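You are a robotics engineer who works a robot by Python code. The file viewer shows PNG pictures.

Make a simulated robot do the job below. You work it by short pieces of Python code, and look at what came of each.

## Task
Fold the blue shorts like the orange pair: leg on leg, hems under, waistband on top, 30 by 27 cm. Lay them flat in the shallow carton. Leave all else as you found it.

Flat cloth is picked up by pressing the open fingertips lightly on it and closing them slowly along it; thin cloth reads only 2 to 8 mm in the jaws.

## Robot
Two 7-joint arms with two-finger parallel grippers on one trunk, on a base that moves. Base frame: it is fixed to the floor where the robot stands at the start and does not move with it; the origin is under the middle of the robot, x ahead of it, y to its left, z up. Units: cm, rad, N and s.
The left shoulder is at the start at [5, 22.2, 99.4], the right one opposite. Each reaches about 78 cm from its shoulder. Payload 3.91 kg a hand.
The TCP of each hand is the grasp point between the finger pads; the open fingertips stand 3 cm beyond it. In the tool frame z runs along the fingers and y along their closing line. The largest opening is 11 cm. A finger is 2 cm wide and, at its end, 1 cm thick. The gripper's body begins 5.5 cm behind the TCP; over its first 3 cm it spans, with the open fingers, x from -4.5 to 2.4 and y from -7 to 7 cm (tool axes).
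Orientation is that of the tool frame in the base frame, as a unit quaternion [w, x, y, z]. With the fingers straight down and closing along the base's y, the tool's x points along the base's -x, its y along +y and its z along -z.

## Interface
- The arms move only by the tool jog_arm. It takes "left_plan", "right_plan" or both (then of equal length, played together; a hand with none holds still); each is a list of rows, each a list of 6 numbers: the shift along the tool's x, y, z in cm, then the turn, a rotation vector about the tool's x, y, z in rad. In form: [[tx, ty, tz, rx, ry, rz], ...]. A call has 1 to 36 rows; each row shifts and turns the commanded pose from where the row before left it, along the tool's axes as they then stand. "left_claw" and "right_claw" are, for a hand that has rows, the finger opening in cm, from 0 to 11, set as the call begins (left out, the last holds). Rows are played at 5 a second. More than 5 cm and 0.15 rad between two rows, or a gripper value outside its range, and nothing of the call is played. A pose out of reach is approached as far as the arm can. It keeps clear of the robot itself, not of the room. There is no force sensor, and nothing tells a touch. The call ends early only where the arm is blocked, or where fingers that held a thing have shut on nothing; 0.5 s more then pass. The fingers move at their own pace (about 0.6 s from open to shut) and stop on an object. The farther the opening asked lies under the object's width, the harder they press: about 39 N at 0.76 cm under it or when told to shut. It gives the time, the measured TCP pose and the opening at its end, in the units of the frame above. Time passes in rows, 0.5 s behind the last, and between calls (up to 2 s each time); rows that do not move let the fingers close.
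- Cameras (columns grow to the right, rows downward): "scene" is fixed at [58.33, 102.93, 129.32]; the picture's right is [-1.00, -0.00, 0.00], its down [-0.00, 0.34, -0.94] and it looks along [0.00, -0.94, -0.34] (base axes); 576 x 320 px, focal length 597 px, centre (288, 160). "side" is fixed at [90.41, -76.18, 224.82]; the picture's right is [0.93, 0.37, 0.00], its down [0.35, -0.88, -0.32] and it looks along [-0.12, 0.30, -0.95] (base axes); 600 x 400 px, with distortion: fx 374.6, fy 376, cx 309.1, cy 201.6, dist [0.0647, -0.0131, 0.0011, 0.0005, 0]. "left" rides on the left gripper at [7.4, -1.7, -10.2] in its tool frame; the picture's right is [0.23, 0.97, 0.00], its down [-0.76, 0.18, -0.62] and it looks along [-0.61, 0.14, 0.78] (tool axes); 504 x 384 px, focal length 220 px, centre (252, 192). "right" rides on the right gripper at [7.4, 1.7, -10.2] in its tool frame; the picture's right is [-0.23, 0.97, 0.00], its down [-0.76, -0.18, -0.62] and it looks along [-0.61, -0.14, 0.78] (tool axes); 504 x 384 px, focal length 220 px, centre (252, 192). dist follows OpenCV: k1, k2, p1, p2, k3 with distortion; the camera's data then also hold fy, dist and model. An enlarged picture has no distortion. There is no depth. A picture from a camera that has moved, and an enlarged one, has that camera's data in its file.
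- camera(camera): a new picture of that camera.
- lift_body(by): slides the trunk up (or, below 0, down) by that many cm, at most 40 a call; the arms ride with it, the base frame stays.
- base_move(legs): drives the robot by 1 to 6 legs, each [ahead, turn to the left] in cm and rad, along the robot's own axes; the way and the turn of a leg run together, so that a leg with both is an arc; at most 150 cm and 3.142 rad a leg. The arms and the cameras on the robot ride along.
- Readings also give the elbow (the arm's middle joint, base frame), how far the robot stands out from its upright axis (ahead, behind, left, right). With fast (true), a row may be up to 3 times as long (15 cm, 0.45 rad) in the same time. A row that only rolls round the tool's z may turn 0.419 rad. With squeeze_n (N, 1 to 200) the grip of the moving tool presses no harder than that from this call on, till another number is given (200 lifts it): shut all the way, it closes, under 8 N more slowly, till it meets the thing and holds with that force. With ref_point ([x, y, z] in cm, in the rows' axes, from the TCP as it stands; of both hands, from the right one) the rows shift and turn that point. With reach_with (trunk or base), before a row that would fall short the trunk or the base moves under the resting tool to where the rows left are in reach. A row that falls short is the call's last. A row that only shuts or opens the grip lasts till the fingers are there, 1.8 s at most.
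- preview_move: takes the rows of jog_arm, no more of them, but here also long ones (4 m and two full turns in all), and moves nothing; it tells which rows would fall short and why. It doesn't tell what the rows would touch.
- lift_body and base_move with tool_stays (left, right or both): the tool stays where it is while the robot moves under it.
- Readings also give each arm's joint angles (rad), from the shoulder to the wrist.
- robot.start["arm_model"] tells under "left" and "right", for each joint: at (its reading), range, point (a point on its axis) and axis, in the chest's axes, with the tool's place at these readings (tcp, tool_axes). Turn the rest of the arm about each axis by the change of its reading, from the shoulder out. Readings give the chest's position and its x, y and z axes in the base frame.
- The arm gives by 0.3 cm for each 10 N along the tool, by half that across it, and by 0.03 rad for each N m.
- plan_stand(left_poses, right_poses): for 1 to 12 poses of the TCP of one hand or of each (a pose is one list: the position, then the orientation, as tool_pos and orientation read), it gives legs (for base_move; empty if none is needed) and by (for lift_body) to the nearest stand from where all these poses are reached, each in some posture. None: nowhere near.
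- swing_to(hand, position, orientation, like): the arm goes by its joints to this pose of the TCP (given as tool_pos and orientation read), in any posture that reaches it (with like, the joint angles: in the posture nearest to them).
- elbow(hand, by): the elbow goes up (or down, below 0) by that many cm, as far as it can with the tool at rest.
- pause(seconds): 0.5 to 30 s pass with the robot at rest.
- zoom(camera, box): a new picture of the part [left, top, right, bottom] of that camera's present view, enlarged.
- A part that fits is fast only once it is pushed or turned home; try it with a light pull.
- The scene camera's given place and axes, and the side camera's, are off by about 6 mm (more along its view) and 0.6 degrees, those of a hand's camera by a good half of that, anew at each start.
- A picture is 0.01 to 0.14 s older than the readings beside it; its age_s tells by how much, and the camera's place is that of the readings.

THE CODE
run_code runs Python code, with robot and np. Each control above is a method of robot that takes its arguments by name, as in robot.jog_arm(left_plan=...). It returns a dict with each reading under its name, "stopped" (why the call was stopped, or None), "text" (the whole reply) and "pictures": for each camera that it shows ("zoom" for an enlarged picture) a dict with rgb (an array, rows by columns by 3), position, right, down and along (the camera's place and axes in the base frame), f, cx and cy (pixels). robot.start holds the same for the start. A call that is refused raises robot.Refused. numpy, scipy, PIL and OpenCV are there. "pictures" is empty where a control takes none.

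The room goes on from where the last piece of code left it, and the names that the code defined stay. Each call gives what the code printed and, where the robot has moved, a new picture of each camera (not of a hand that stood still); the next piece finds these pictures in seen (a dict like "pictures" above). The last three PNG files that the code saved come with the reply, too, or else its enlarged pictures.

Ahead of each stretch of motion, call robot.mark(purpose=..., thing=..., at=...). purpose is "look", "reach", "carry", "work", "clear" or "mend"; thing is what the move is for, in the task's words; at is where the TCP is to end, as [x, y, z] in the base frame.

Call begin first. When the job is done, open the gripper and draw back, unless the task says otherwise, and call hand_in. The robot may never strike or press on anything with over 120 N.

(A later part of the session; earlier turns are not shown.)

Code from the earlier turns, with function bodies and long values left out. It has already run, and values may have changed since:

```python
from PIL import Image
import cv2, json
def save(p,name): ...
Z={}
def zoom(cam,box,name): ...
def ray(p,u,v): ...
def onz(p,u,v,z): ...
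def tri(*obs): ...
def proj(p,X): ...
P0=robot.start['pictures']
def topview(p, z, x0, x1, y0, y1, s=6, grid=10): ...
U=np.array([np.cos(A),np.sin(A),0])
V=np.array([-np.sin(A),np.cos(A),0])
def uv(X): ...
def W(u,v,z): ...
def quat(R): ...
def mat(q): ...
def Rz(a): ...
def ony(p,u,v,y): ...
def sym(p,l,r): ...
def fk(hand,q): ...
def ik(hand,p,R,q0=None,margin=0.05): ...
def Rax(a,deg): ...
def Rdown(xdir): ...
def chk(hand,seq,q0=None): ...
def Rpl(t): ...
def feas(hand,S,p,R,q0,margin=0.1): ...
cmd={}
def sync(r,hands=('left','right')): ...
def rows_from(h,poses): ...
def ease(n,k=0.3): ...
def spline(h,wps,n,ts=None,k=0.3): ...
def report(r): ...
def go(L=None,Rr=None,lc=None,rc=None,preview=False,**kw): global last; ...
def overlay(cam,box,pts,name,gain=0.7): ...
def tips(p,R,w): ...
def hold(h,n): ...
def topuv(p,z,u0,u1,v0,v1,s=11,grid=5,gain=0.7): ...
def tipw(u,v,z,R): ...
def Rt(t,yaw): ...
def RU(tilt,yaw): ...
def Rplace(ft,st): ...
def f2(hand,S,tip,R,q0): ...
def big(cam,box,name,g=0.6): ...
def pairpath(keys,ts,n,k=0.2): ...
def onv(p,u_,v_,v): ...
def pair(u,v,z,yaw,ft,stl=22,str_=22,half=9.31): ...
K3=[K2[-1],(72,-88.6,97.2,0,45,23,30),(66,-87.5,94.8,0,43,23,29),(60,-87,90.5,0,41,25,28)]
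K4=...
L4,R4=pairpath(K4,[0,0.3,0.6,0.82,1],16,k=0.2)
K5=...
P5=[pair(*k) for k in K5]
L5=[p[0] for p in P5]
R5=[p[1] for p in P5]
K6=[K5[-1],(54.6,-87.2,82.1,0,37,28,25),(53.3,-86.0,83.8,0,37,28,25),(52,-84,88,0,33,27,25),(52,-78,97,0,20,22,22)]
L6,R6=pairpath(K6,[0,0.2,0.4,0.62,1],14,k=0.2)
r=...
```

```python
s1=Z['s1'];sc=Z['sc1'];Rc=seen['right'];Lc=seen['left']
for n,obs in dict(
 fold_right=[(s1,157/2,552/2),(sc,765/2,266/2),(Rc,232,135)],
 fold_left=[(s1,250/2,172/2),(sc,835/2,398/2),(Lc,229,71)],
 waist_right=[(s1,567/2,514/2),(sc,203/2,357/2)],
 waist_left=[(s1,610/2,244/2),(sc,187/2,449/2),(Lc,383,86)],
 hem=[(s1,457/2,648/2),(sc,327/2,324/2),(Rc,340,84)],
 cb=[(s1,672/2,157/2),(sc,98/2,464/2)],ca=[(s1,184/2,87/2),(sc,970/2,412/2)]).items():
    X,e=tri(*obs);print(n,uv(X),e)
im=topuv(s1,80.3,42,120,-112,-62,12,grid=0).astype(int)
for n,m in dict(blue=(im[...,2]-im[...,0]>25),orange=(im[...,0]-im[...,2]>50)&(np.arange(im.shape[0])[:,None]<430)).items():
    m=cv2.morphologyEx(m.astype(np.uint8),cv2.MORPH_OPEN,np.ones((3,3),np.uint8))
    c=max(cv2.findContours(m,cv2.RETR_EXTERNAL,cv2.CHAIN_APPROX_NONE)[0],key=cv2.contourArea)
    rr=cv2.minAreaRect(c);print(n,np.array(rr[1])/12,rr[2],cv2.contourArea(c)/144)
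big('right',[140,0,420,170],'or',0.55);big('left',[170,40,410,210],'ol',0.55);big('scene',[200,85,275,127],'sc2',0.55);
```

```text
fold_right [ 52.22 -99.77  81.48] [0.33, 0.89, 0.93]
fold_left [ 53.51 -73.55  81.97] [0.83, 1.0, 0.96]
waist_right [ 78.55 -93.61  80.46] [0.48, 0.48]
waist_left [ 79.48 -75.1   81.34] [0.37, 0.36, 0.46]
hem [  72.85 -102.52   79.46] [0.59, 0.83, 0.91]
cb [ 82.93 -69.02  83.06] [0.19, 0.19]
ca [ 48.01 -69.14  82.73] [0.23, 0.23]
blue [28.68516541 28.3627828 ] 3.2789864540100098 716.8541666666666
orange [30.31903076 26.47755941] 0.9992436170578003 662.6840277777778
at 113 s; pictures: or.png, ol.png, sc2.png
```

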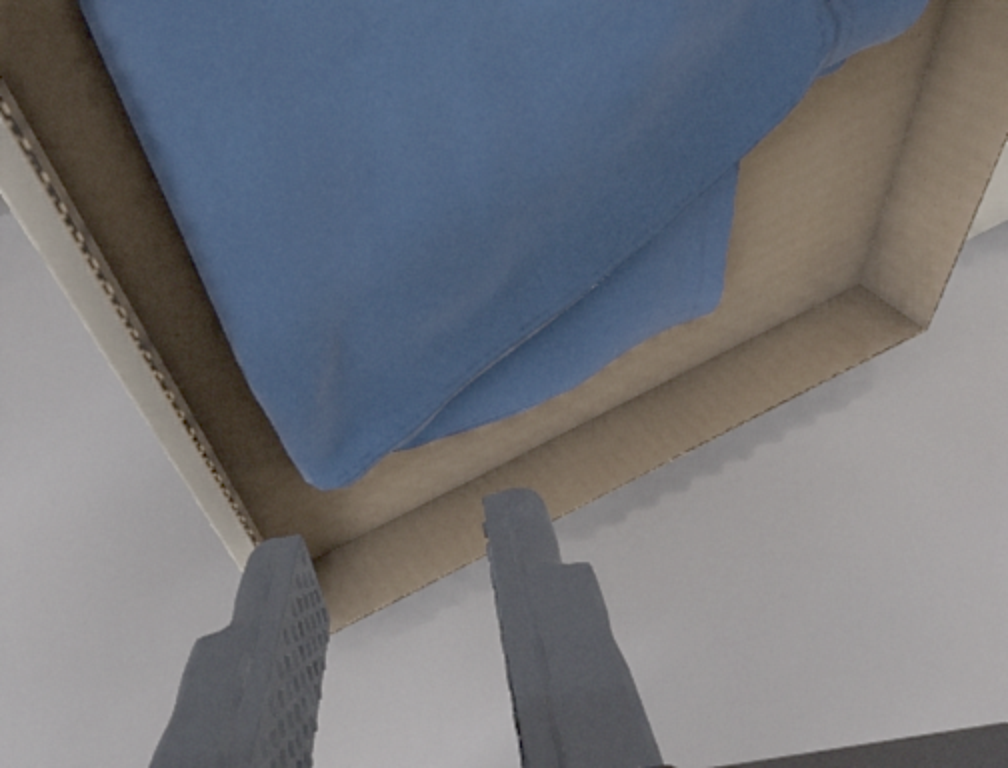

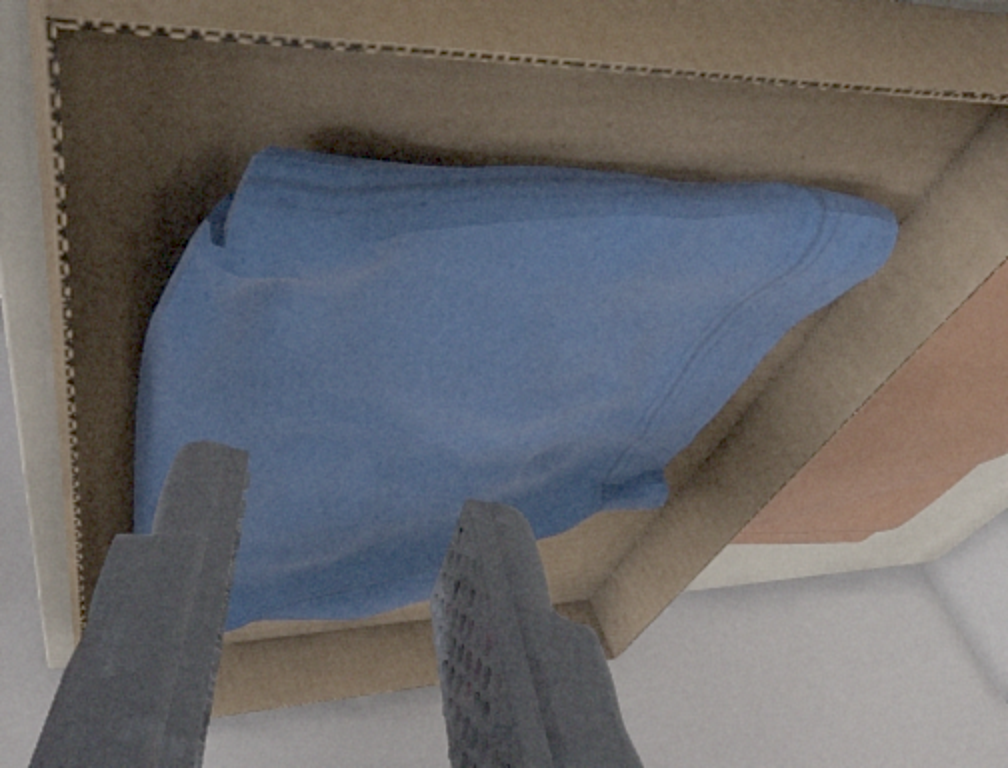

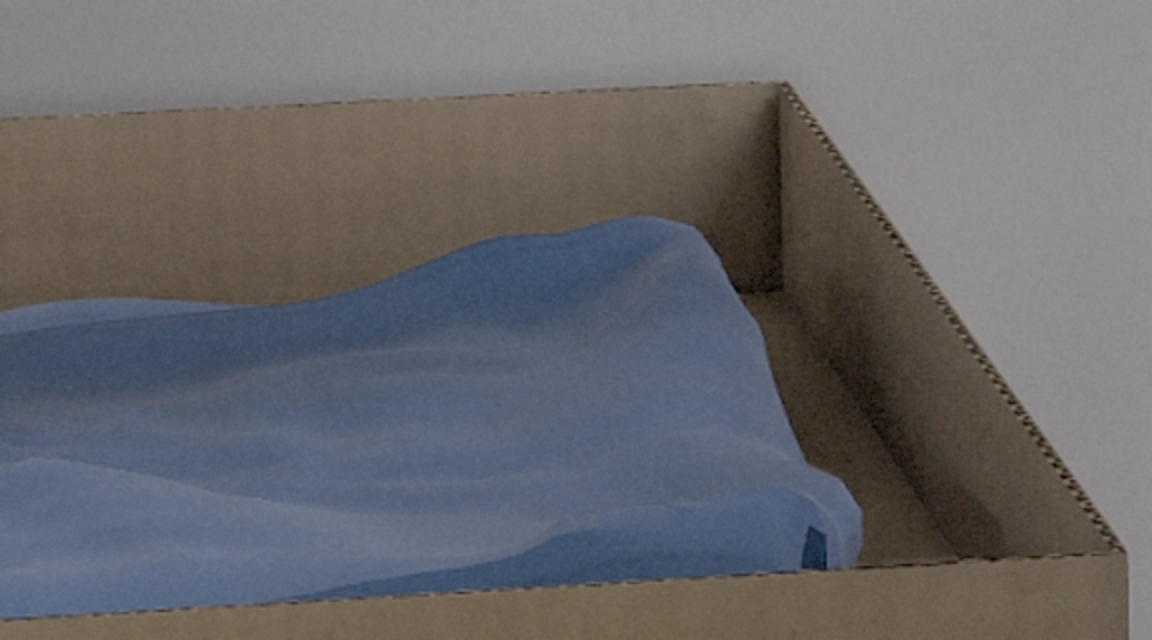

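```python
z=Z['sc2']
for v in(-96,-98,-100):print('right corner top',onv(z,645/2,217/2,v))
for v in(-75,-77):print('left corner top',onv(z,790/2,488/2,v))
now=robot.camera(camera='side')['pictures']['side']
a=np.asarray(P0['side']['rgb']).astype(np.uint8);b=np.asarray(now['rgb']).astype(np.uint8)
Image.fromarray(np.hstack([a,b])).save('cmp.png')
for n,p in dict(o1=(1088,281),o2=(1064,563),o3=(714,220)).items(): print(n,uv(onz(Z['s1'],p[0]/2,p[1]/2,79.2)))
```

```text
right corner top [ 52.24 -96.    82.64]
right corner top [ 51.93 -98.    82.12]
right corner top [  51.62 -100.     81.61]
left corner top [ 52.91 -75.    82.67]
left corner top [ 52.57 -77.    82.09]
o1 [113.56 -72.65  79.2 ]
o2 [112.8  -91.71  79.2 ]
o3 [ 86.95 -72.34  79.2 ]
at 113 s; pictures: cmp.png
```

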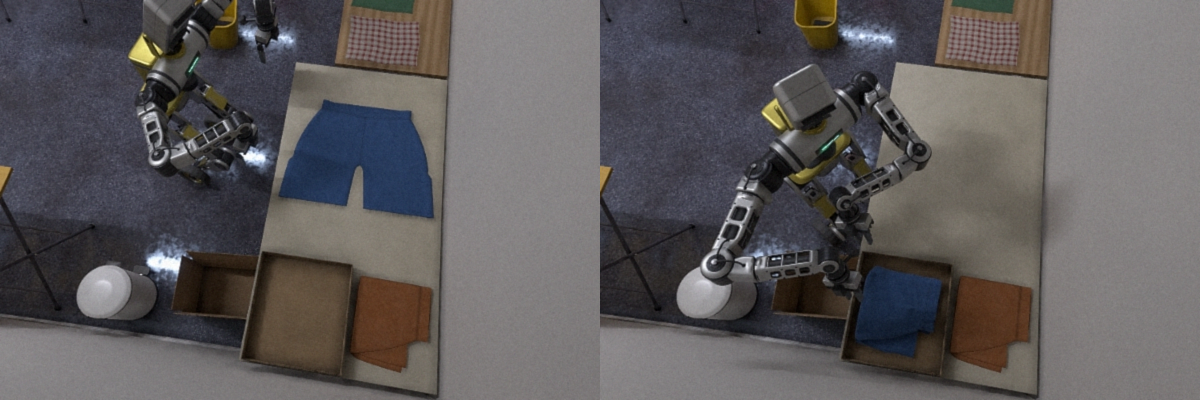

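```python
def Rq(ft,st): return Rax(V,-ft)@Rz(-np.pi/2)@Rax(V,-st)@Rdown(-U)
def seq(h,parts):
    c=cmd[h];out=[]
    for wps,n,ts in parts:
        out+=spline(h,wps,n,ts=ts,k=0.25) if wps else [out[-1]]*n
        cmd[h]=out[-1]
    cmd[h]=c;return out
Lp=seq('left',[([tipw(55.6,-76.3,85.5,Rq(4,20)),tipw(55.6,-76.3,80.05,Rq(3,20))],13,[0.6,1]),(None,2,None),([tipw(55.4,-76,87,Rq(3,20))],5,None)])
Rp_=seq('right',[([tipw(54.8,-98.3,85.5,Rq(4,15)),tipw(54.8,-98.3,80.0,Rq(3,15))],13,[0.6,1]),(None,2,None),([tipw(54.6,-98,87,Rq(3,15))],5,None)])
r=go(Lp,Rp_,preview=True)
if 'every row' in r['text']:
    robot.mark(purpose='work',thing='blue shorts (pat the fold flat)',at=[float(x) for x in Rp_[13][0]])
    r=go(Lp,Rp_)
    big('scene',[200,85,275,127],'sc2',0.55);big('side',[240,235,440,385],'s1')
```

```text
left_plan 20 max step 2.88 cm 0.062 rad
right_plan 20 max step 3.39 cm 0.067 rad
every row is in reach
left_plan 20 max step 2.88 cm 0.062 rad
right_plan 20 max step 3.39 cm 0.067 rad
left uvz [ 55.21 -75.    89.83] cmd [ 55.25 -74.97  89.82] rot err 0.2 w 3.17 q [1.283, -0.175, -1.438, 1.21, 1.058, -1.335, 0.389] elbow [ 63.28 -41.19 106.4 ]
right uvz [ 54.42 -97.27  89.89] cmd [ 54.45 -97.22  89.89] rot err 0.2 w 3.18 q [1.653, 0.784, -1.937, 1.222, -1.667, 1.211, -1.679] elbow [ 26.53 -84.96 115.5 ]
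t 117.0 base [ 27.96 -34.77] -34.6 chest [ 27.7  -34.97 114.39] stopped None
at 117 s; pictures: scene, right, left, side, sc2.png, s1.png
```

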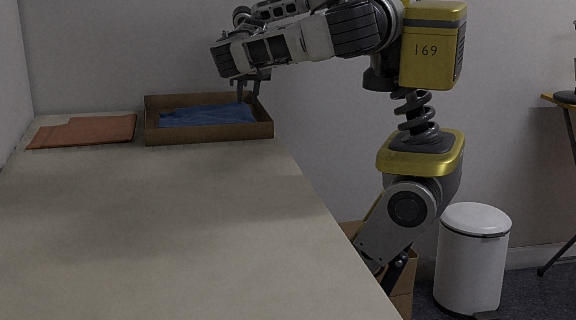

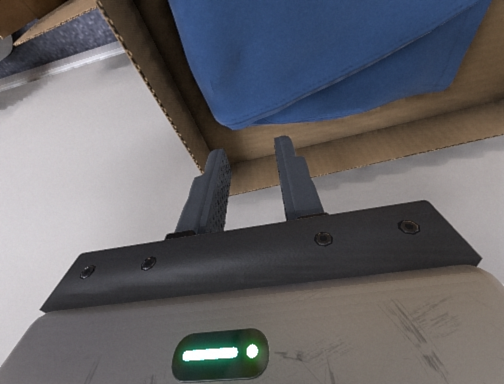

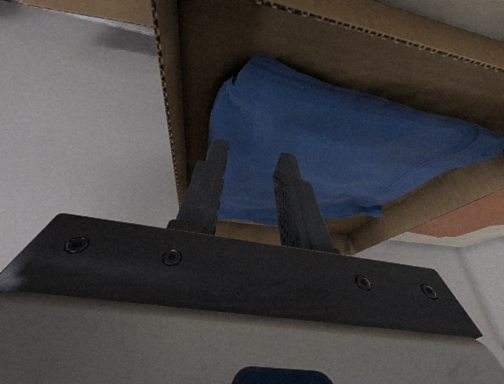

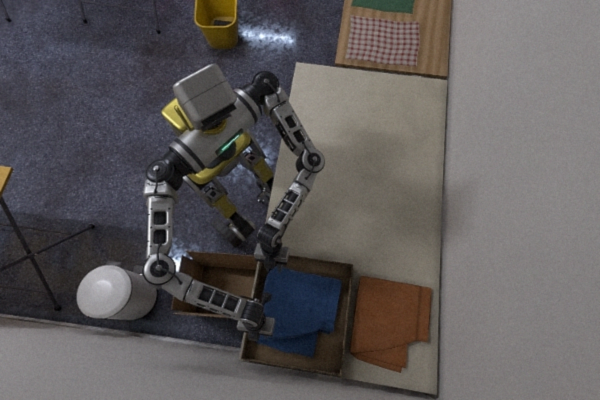

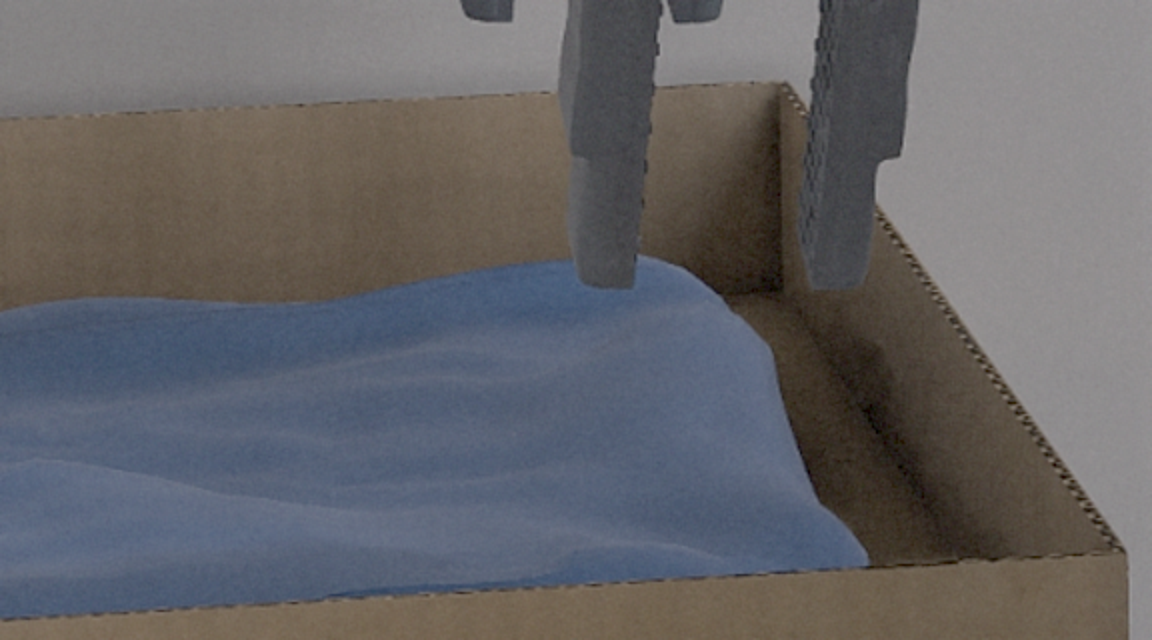

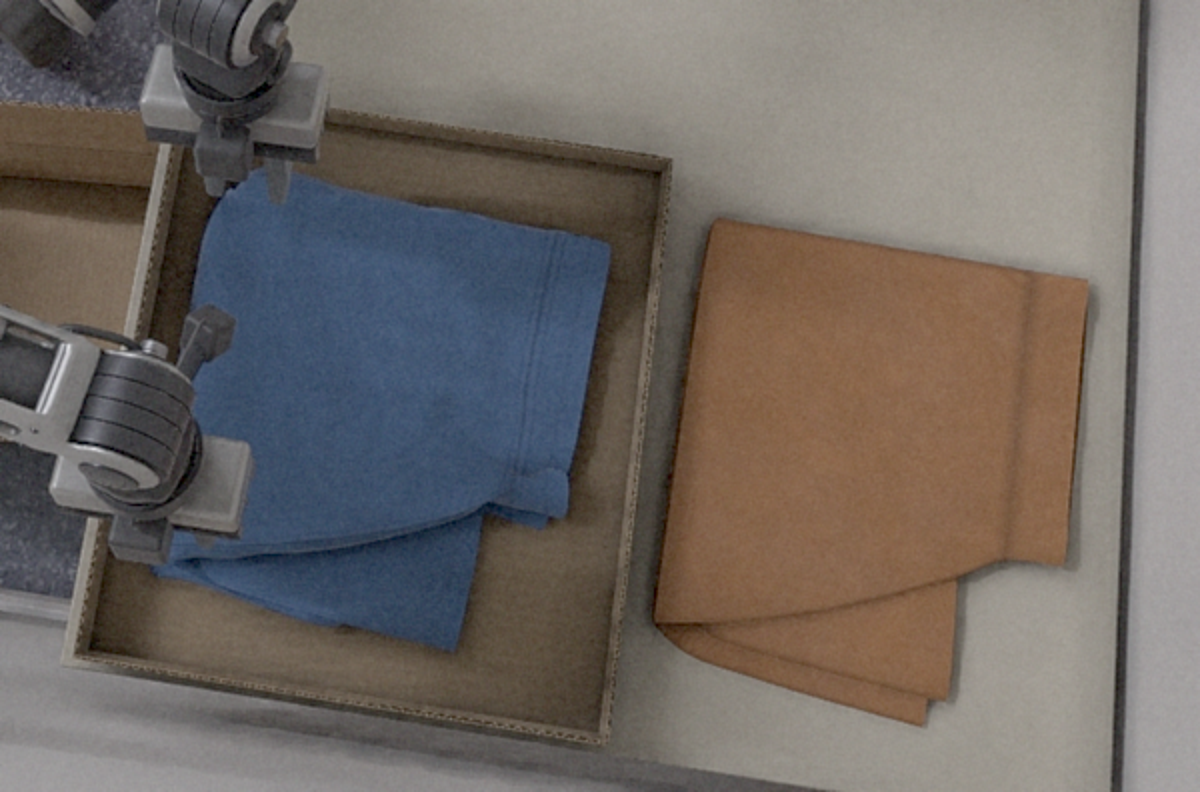

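```python
Lp=spline('left',[tipw(54.5,-71,95,Rq(5,18)),tipw(54,-56,101,Rq(8,12))],11,ts=[0.4,1])
Rp_=spline('right',[tipw(52,-95,95,Rq(5,15)),tipw(42,-83,101,Rq(8,12))],11,ts=[0.4,1])
r=go(Lp,Rp_,preview=True)
if 'every row' in r['text']:
    robot.mark(purpose='clear',thing='blue shorts',at=[float(x) for x in Rp_[-1][0]])
    r=go(Lp,Rp_,lc=11,rc=11)
    z=big('scene',[130,60,300,155],'sc1');s1=big('side',[240,235,440,385],'s1')
    im=topuv(s1,80.3,42,120,-112,-62,12,grid=0).astype(int)
    for n,m in dict(blue=(im[...,2]-im[...,0]>25),orange=(im[...,0]-im[...,2]>50)&(np.arange(im.shape[0])[:,None]<430)).items():
        m=cv2.morphologyEx(m.astype(np.uint8),cv2.MORPH_OPEN,np.ones((3,3),np.uint8))
        c=max(cv2.findContours(m,cv2.RETR_EXTERNAL,cv2.CHAIN_APPROX_NONE)[0],key=cv2.contourArea)
        print(n,(np.array(cv2.minAreaRect(c)[1])/12).round(1),'axis box',(np.array(cv2.boundingRect(c)[2:])/12).round(1))
    print('corner tops',onv(Z['sc2'],640/2,256/2,-98),onv(Z['sc2'],650/2,543/2,-75))
```

```text
left_plan 11 max step 3.63 cm 0.027 rad
right_plan 11 max step 3.90 cm 0.018 rad
every row is in reach
left_plan 11 max step 3.63 cm 0.027 rad
right_plan 11 max step 3.90 cm 0.018 rad
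left uvz [ 53.6  -55.39 103.96] cmd [ 53.59 -55.38 103.91] rot err 0.2 w 11.01 q [1.648, 0.243, -1.354, 2.061, 1.497, -1.707, 0.819] elbow [ 71.49 -31.73 117.1 ]
right uvz [ 41.6  -82.31 103.92] cmd [ 41.59 -82.38 103.91] rot err 0.3 w 11.01 q [2.082, 1.281, -1.847, 2.176, -1.576, 1.593, -1.283] elbow [ 10.93 -84.43 119.01]
t 119.7 base [ 27.96 -34.77] -34.6 chest [ 27.71 -34.96 114.44] stopped None
blue [28.7 28.3] axis box [29.5 29.1]
orange [30.3 26.6] axis box [30.6 26.8]
corner tops [ 52.06 -98.    81.29] [ 55.57 -75.    81.78]
at 120 s; pictures: scene, right, left, side, sc1.png, s1.png
```

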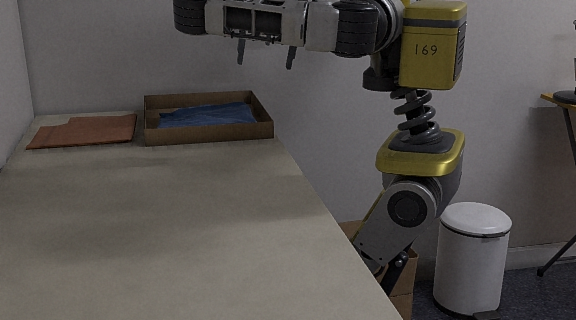

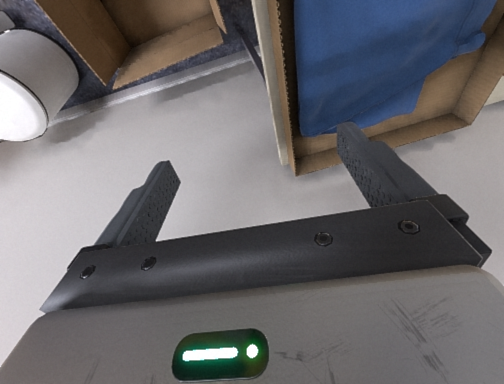

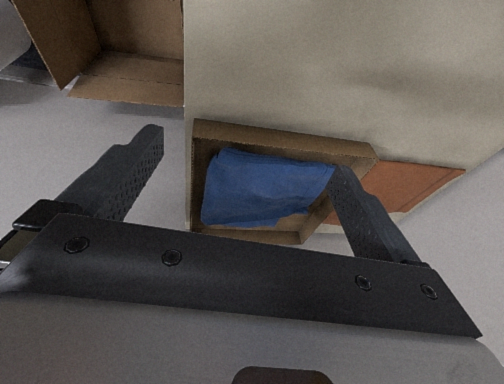

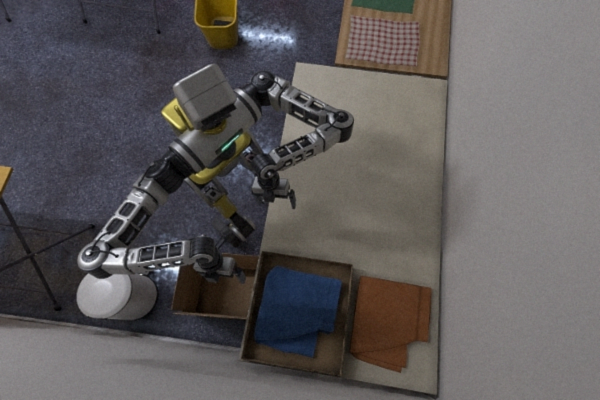

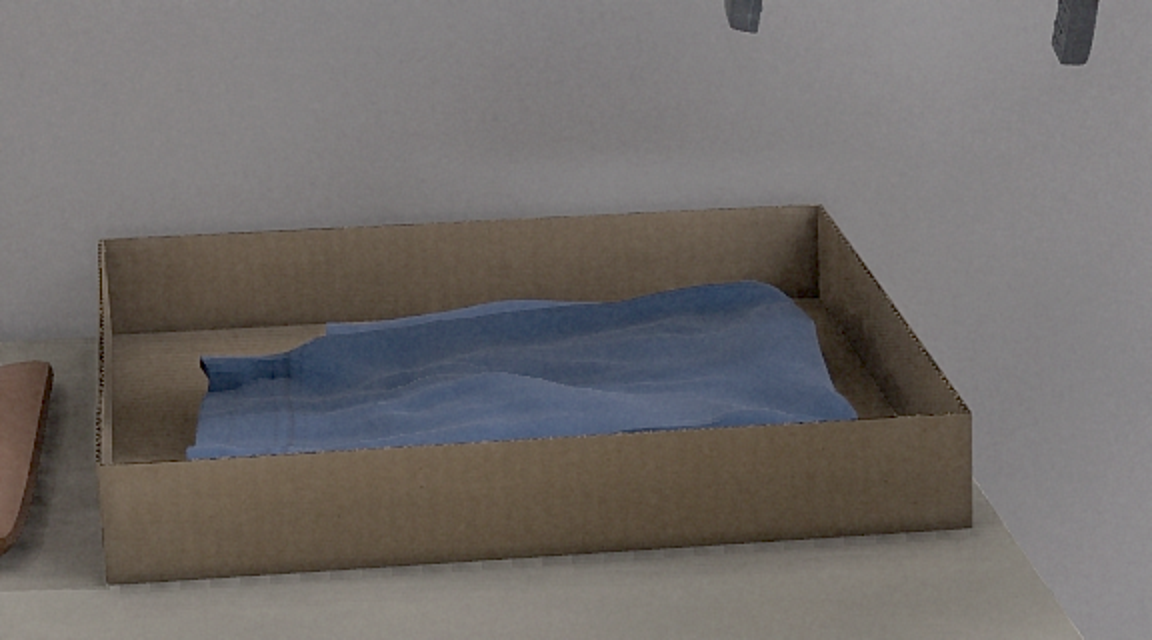

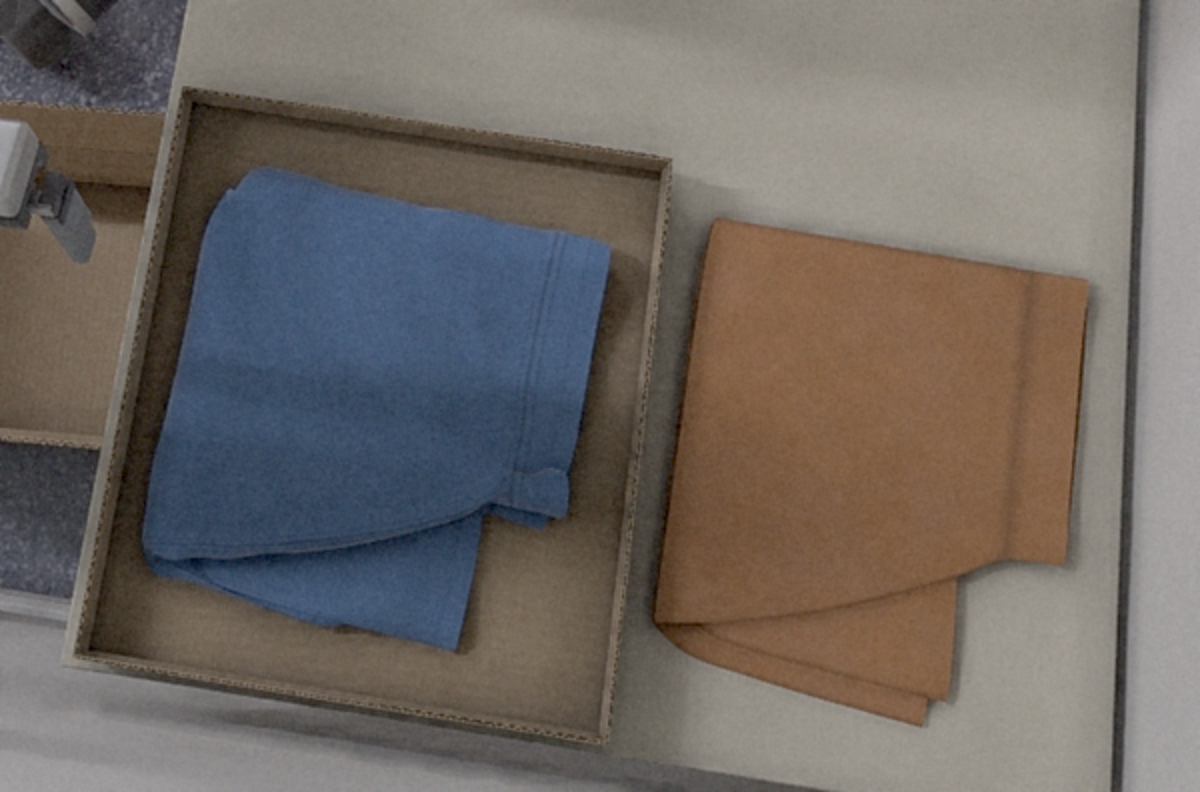

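Request:
hand_in()

```text
Handed in.
```

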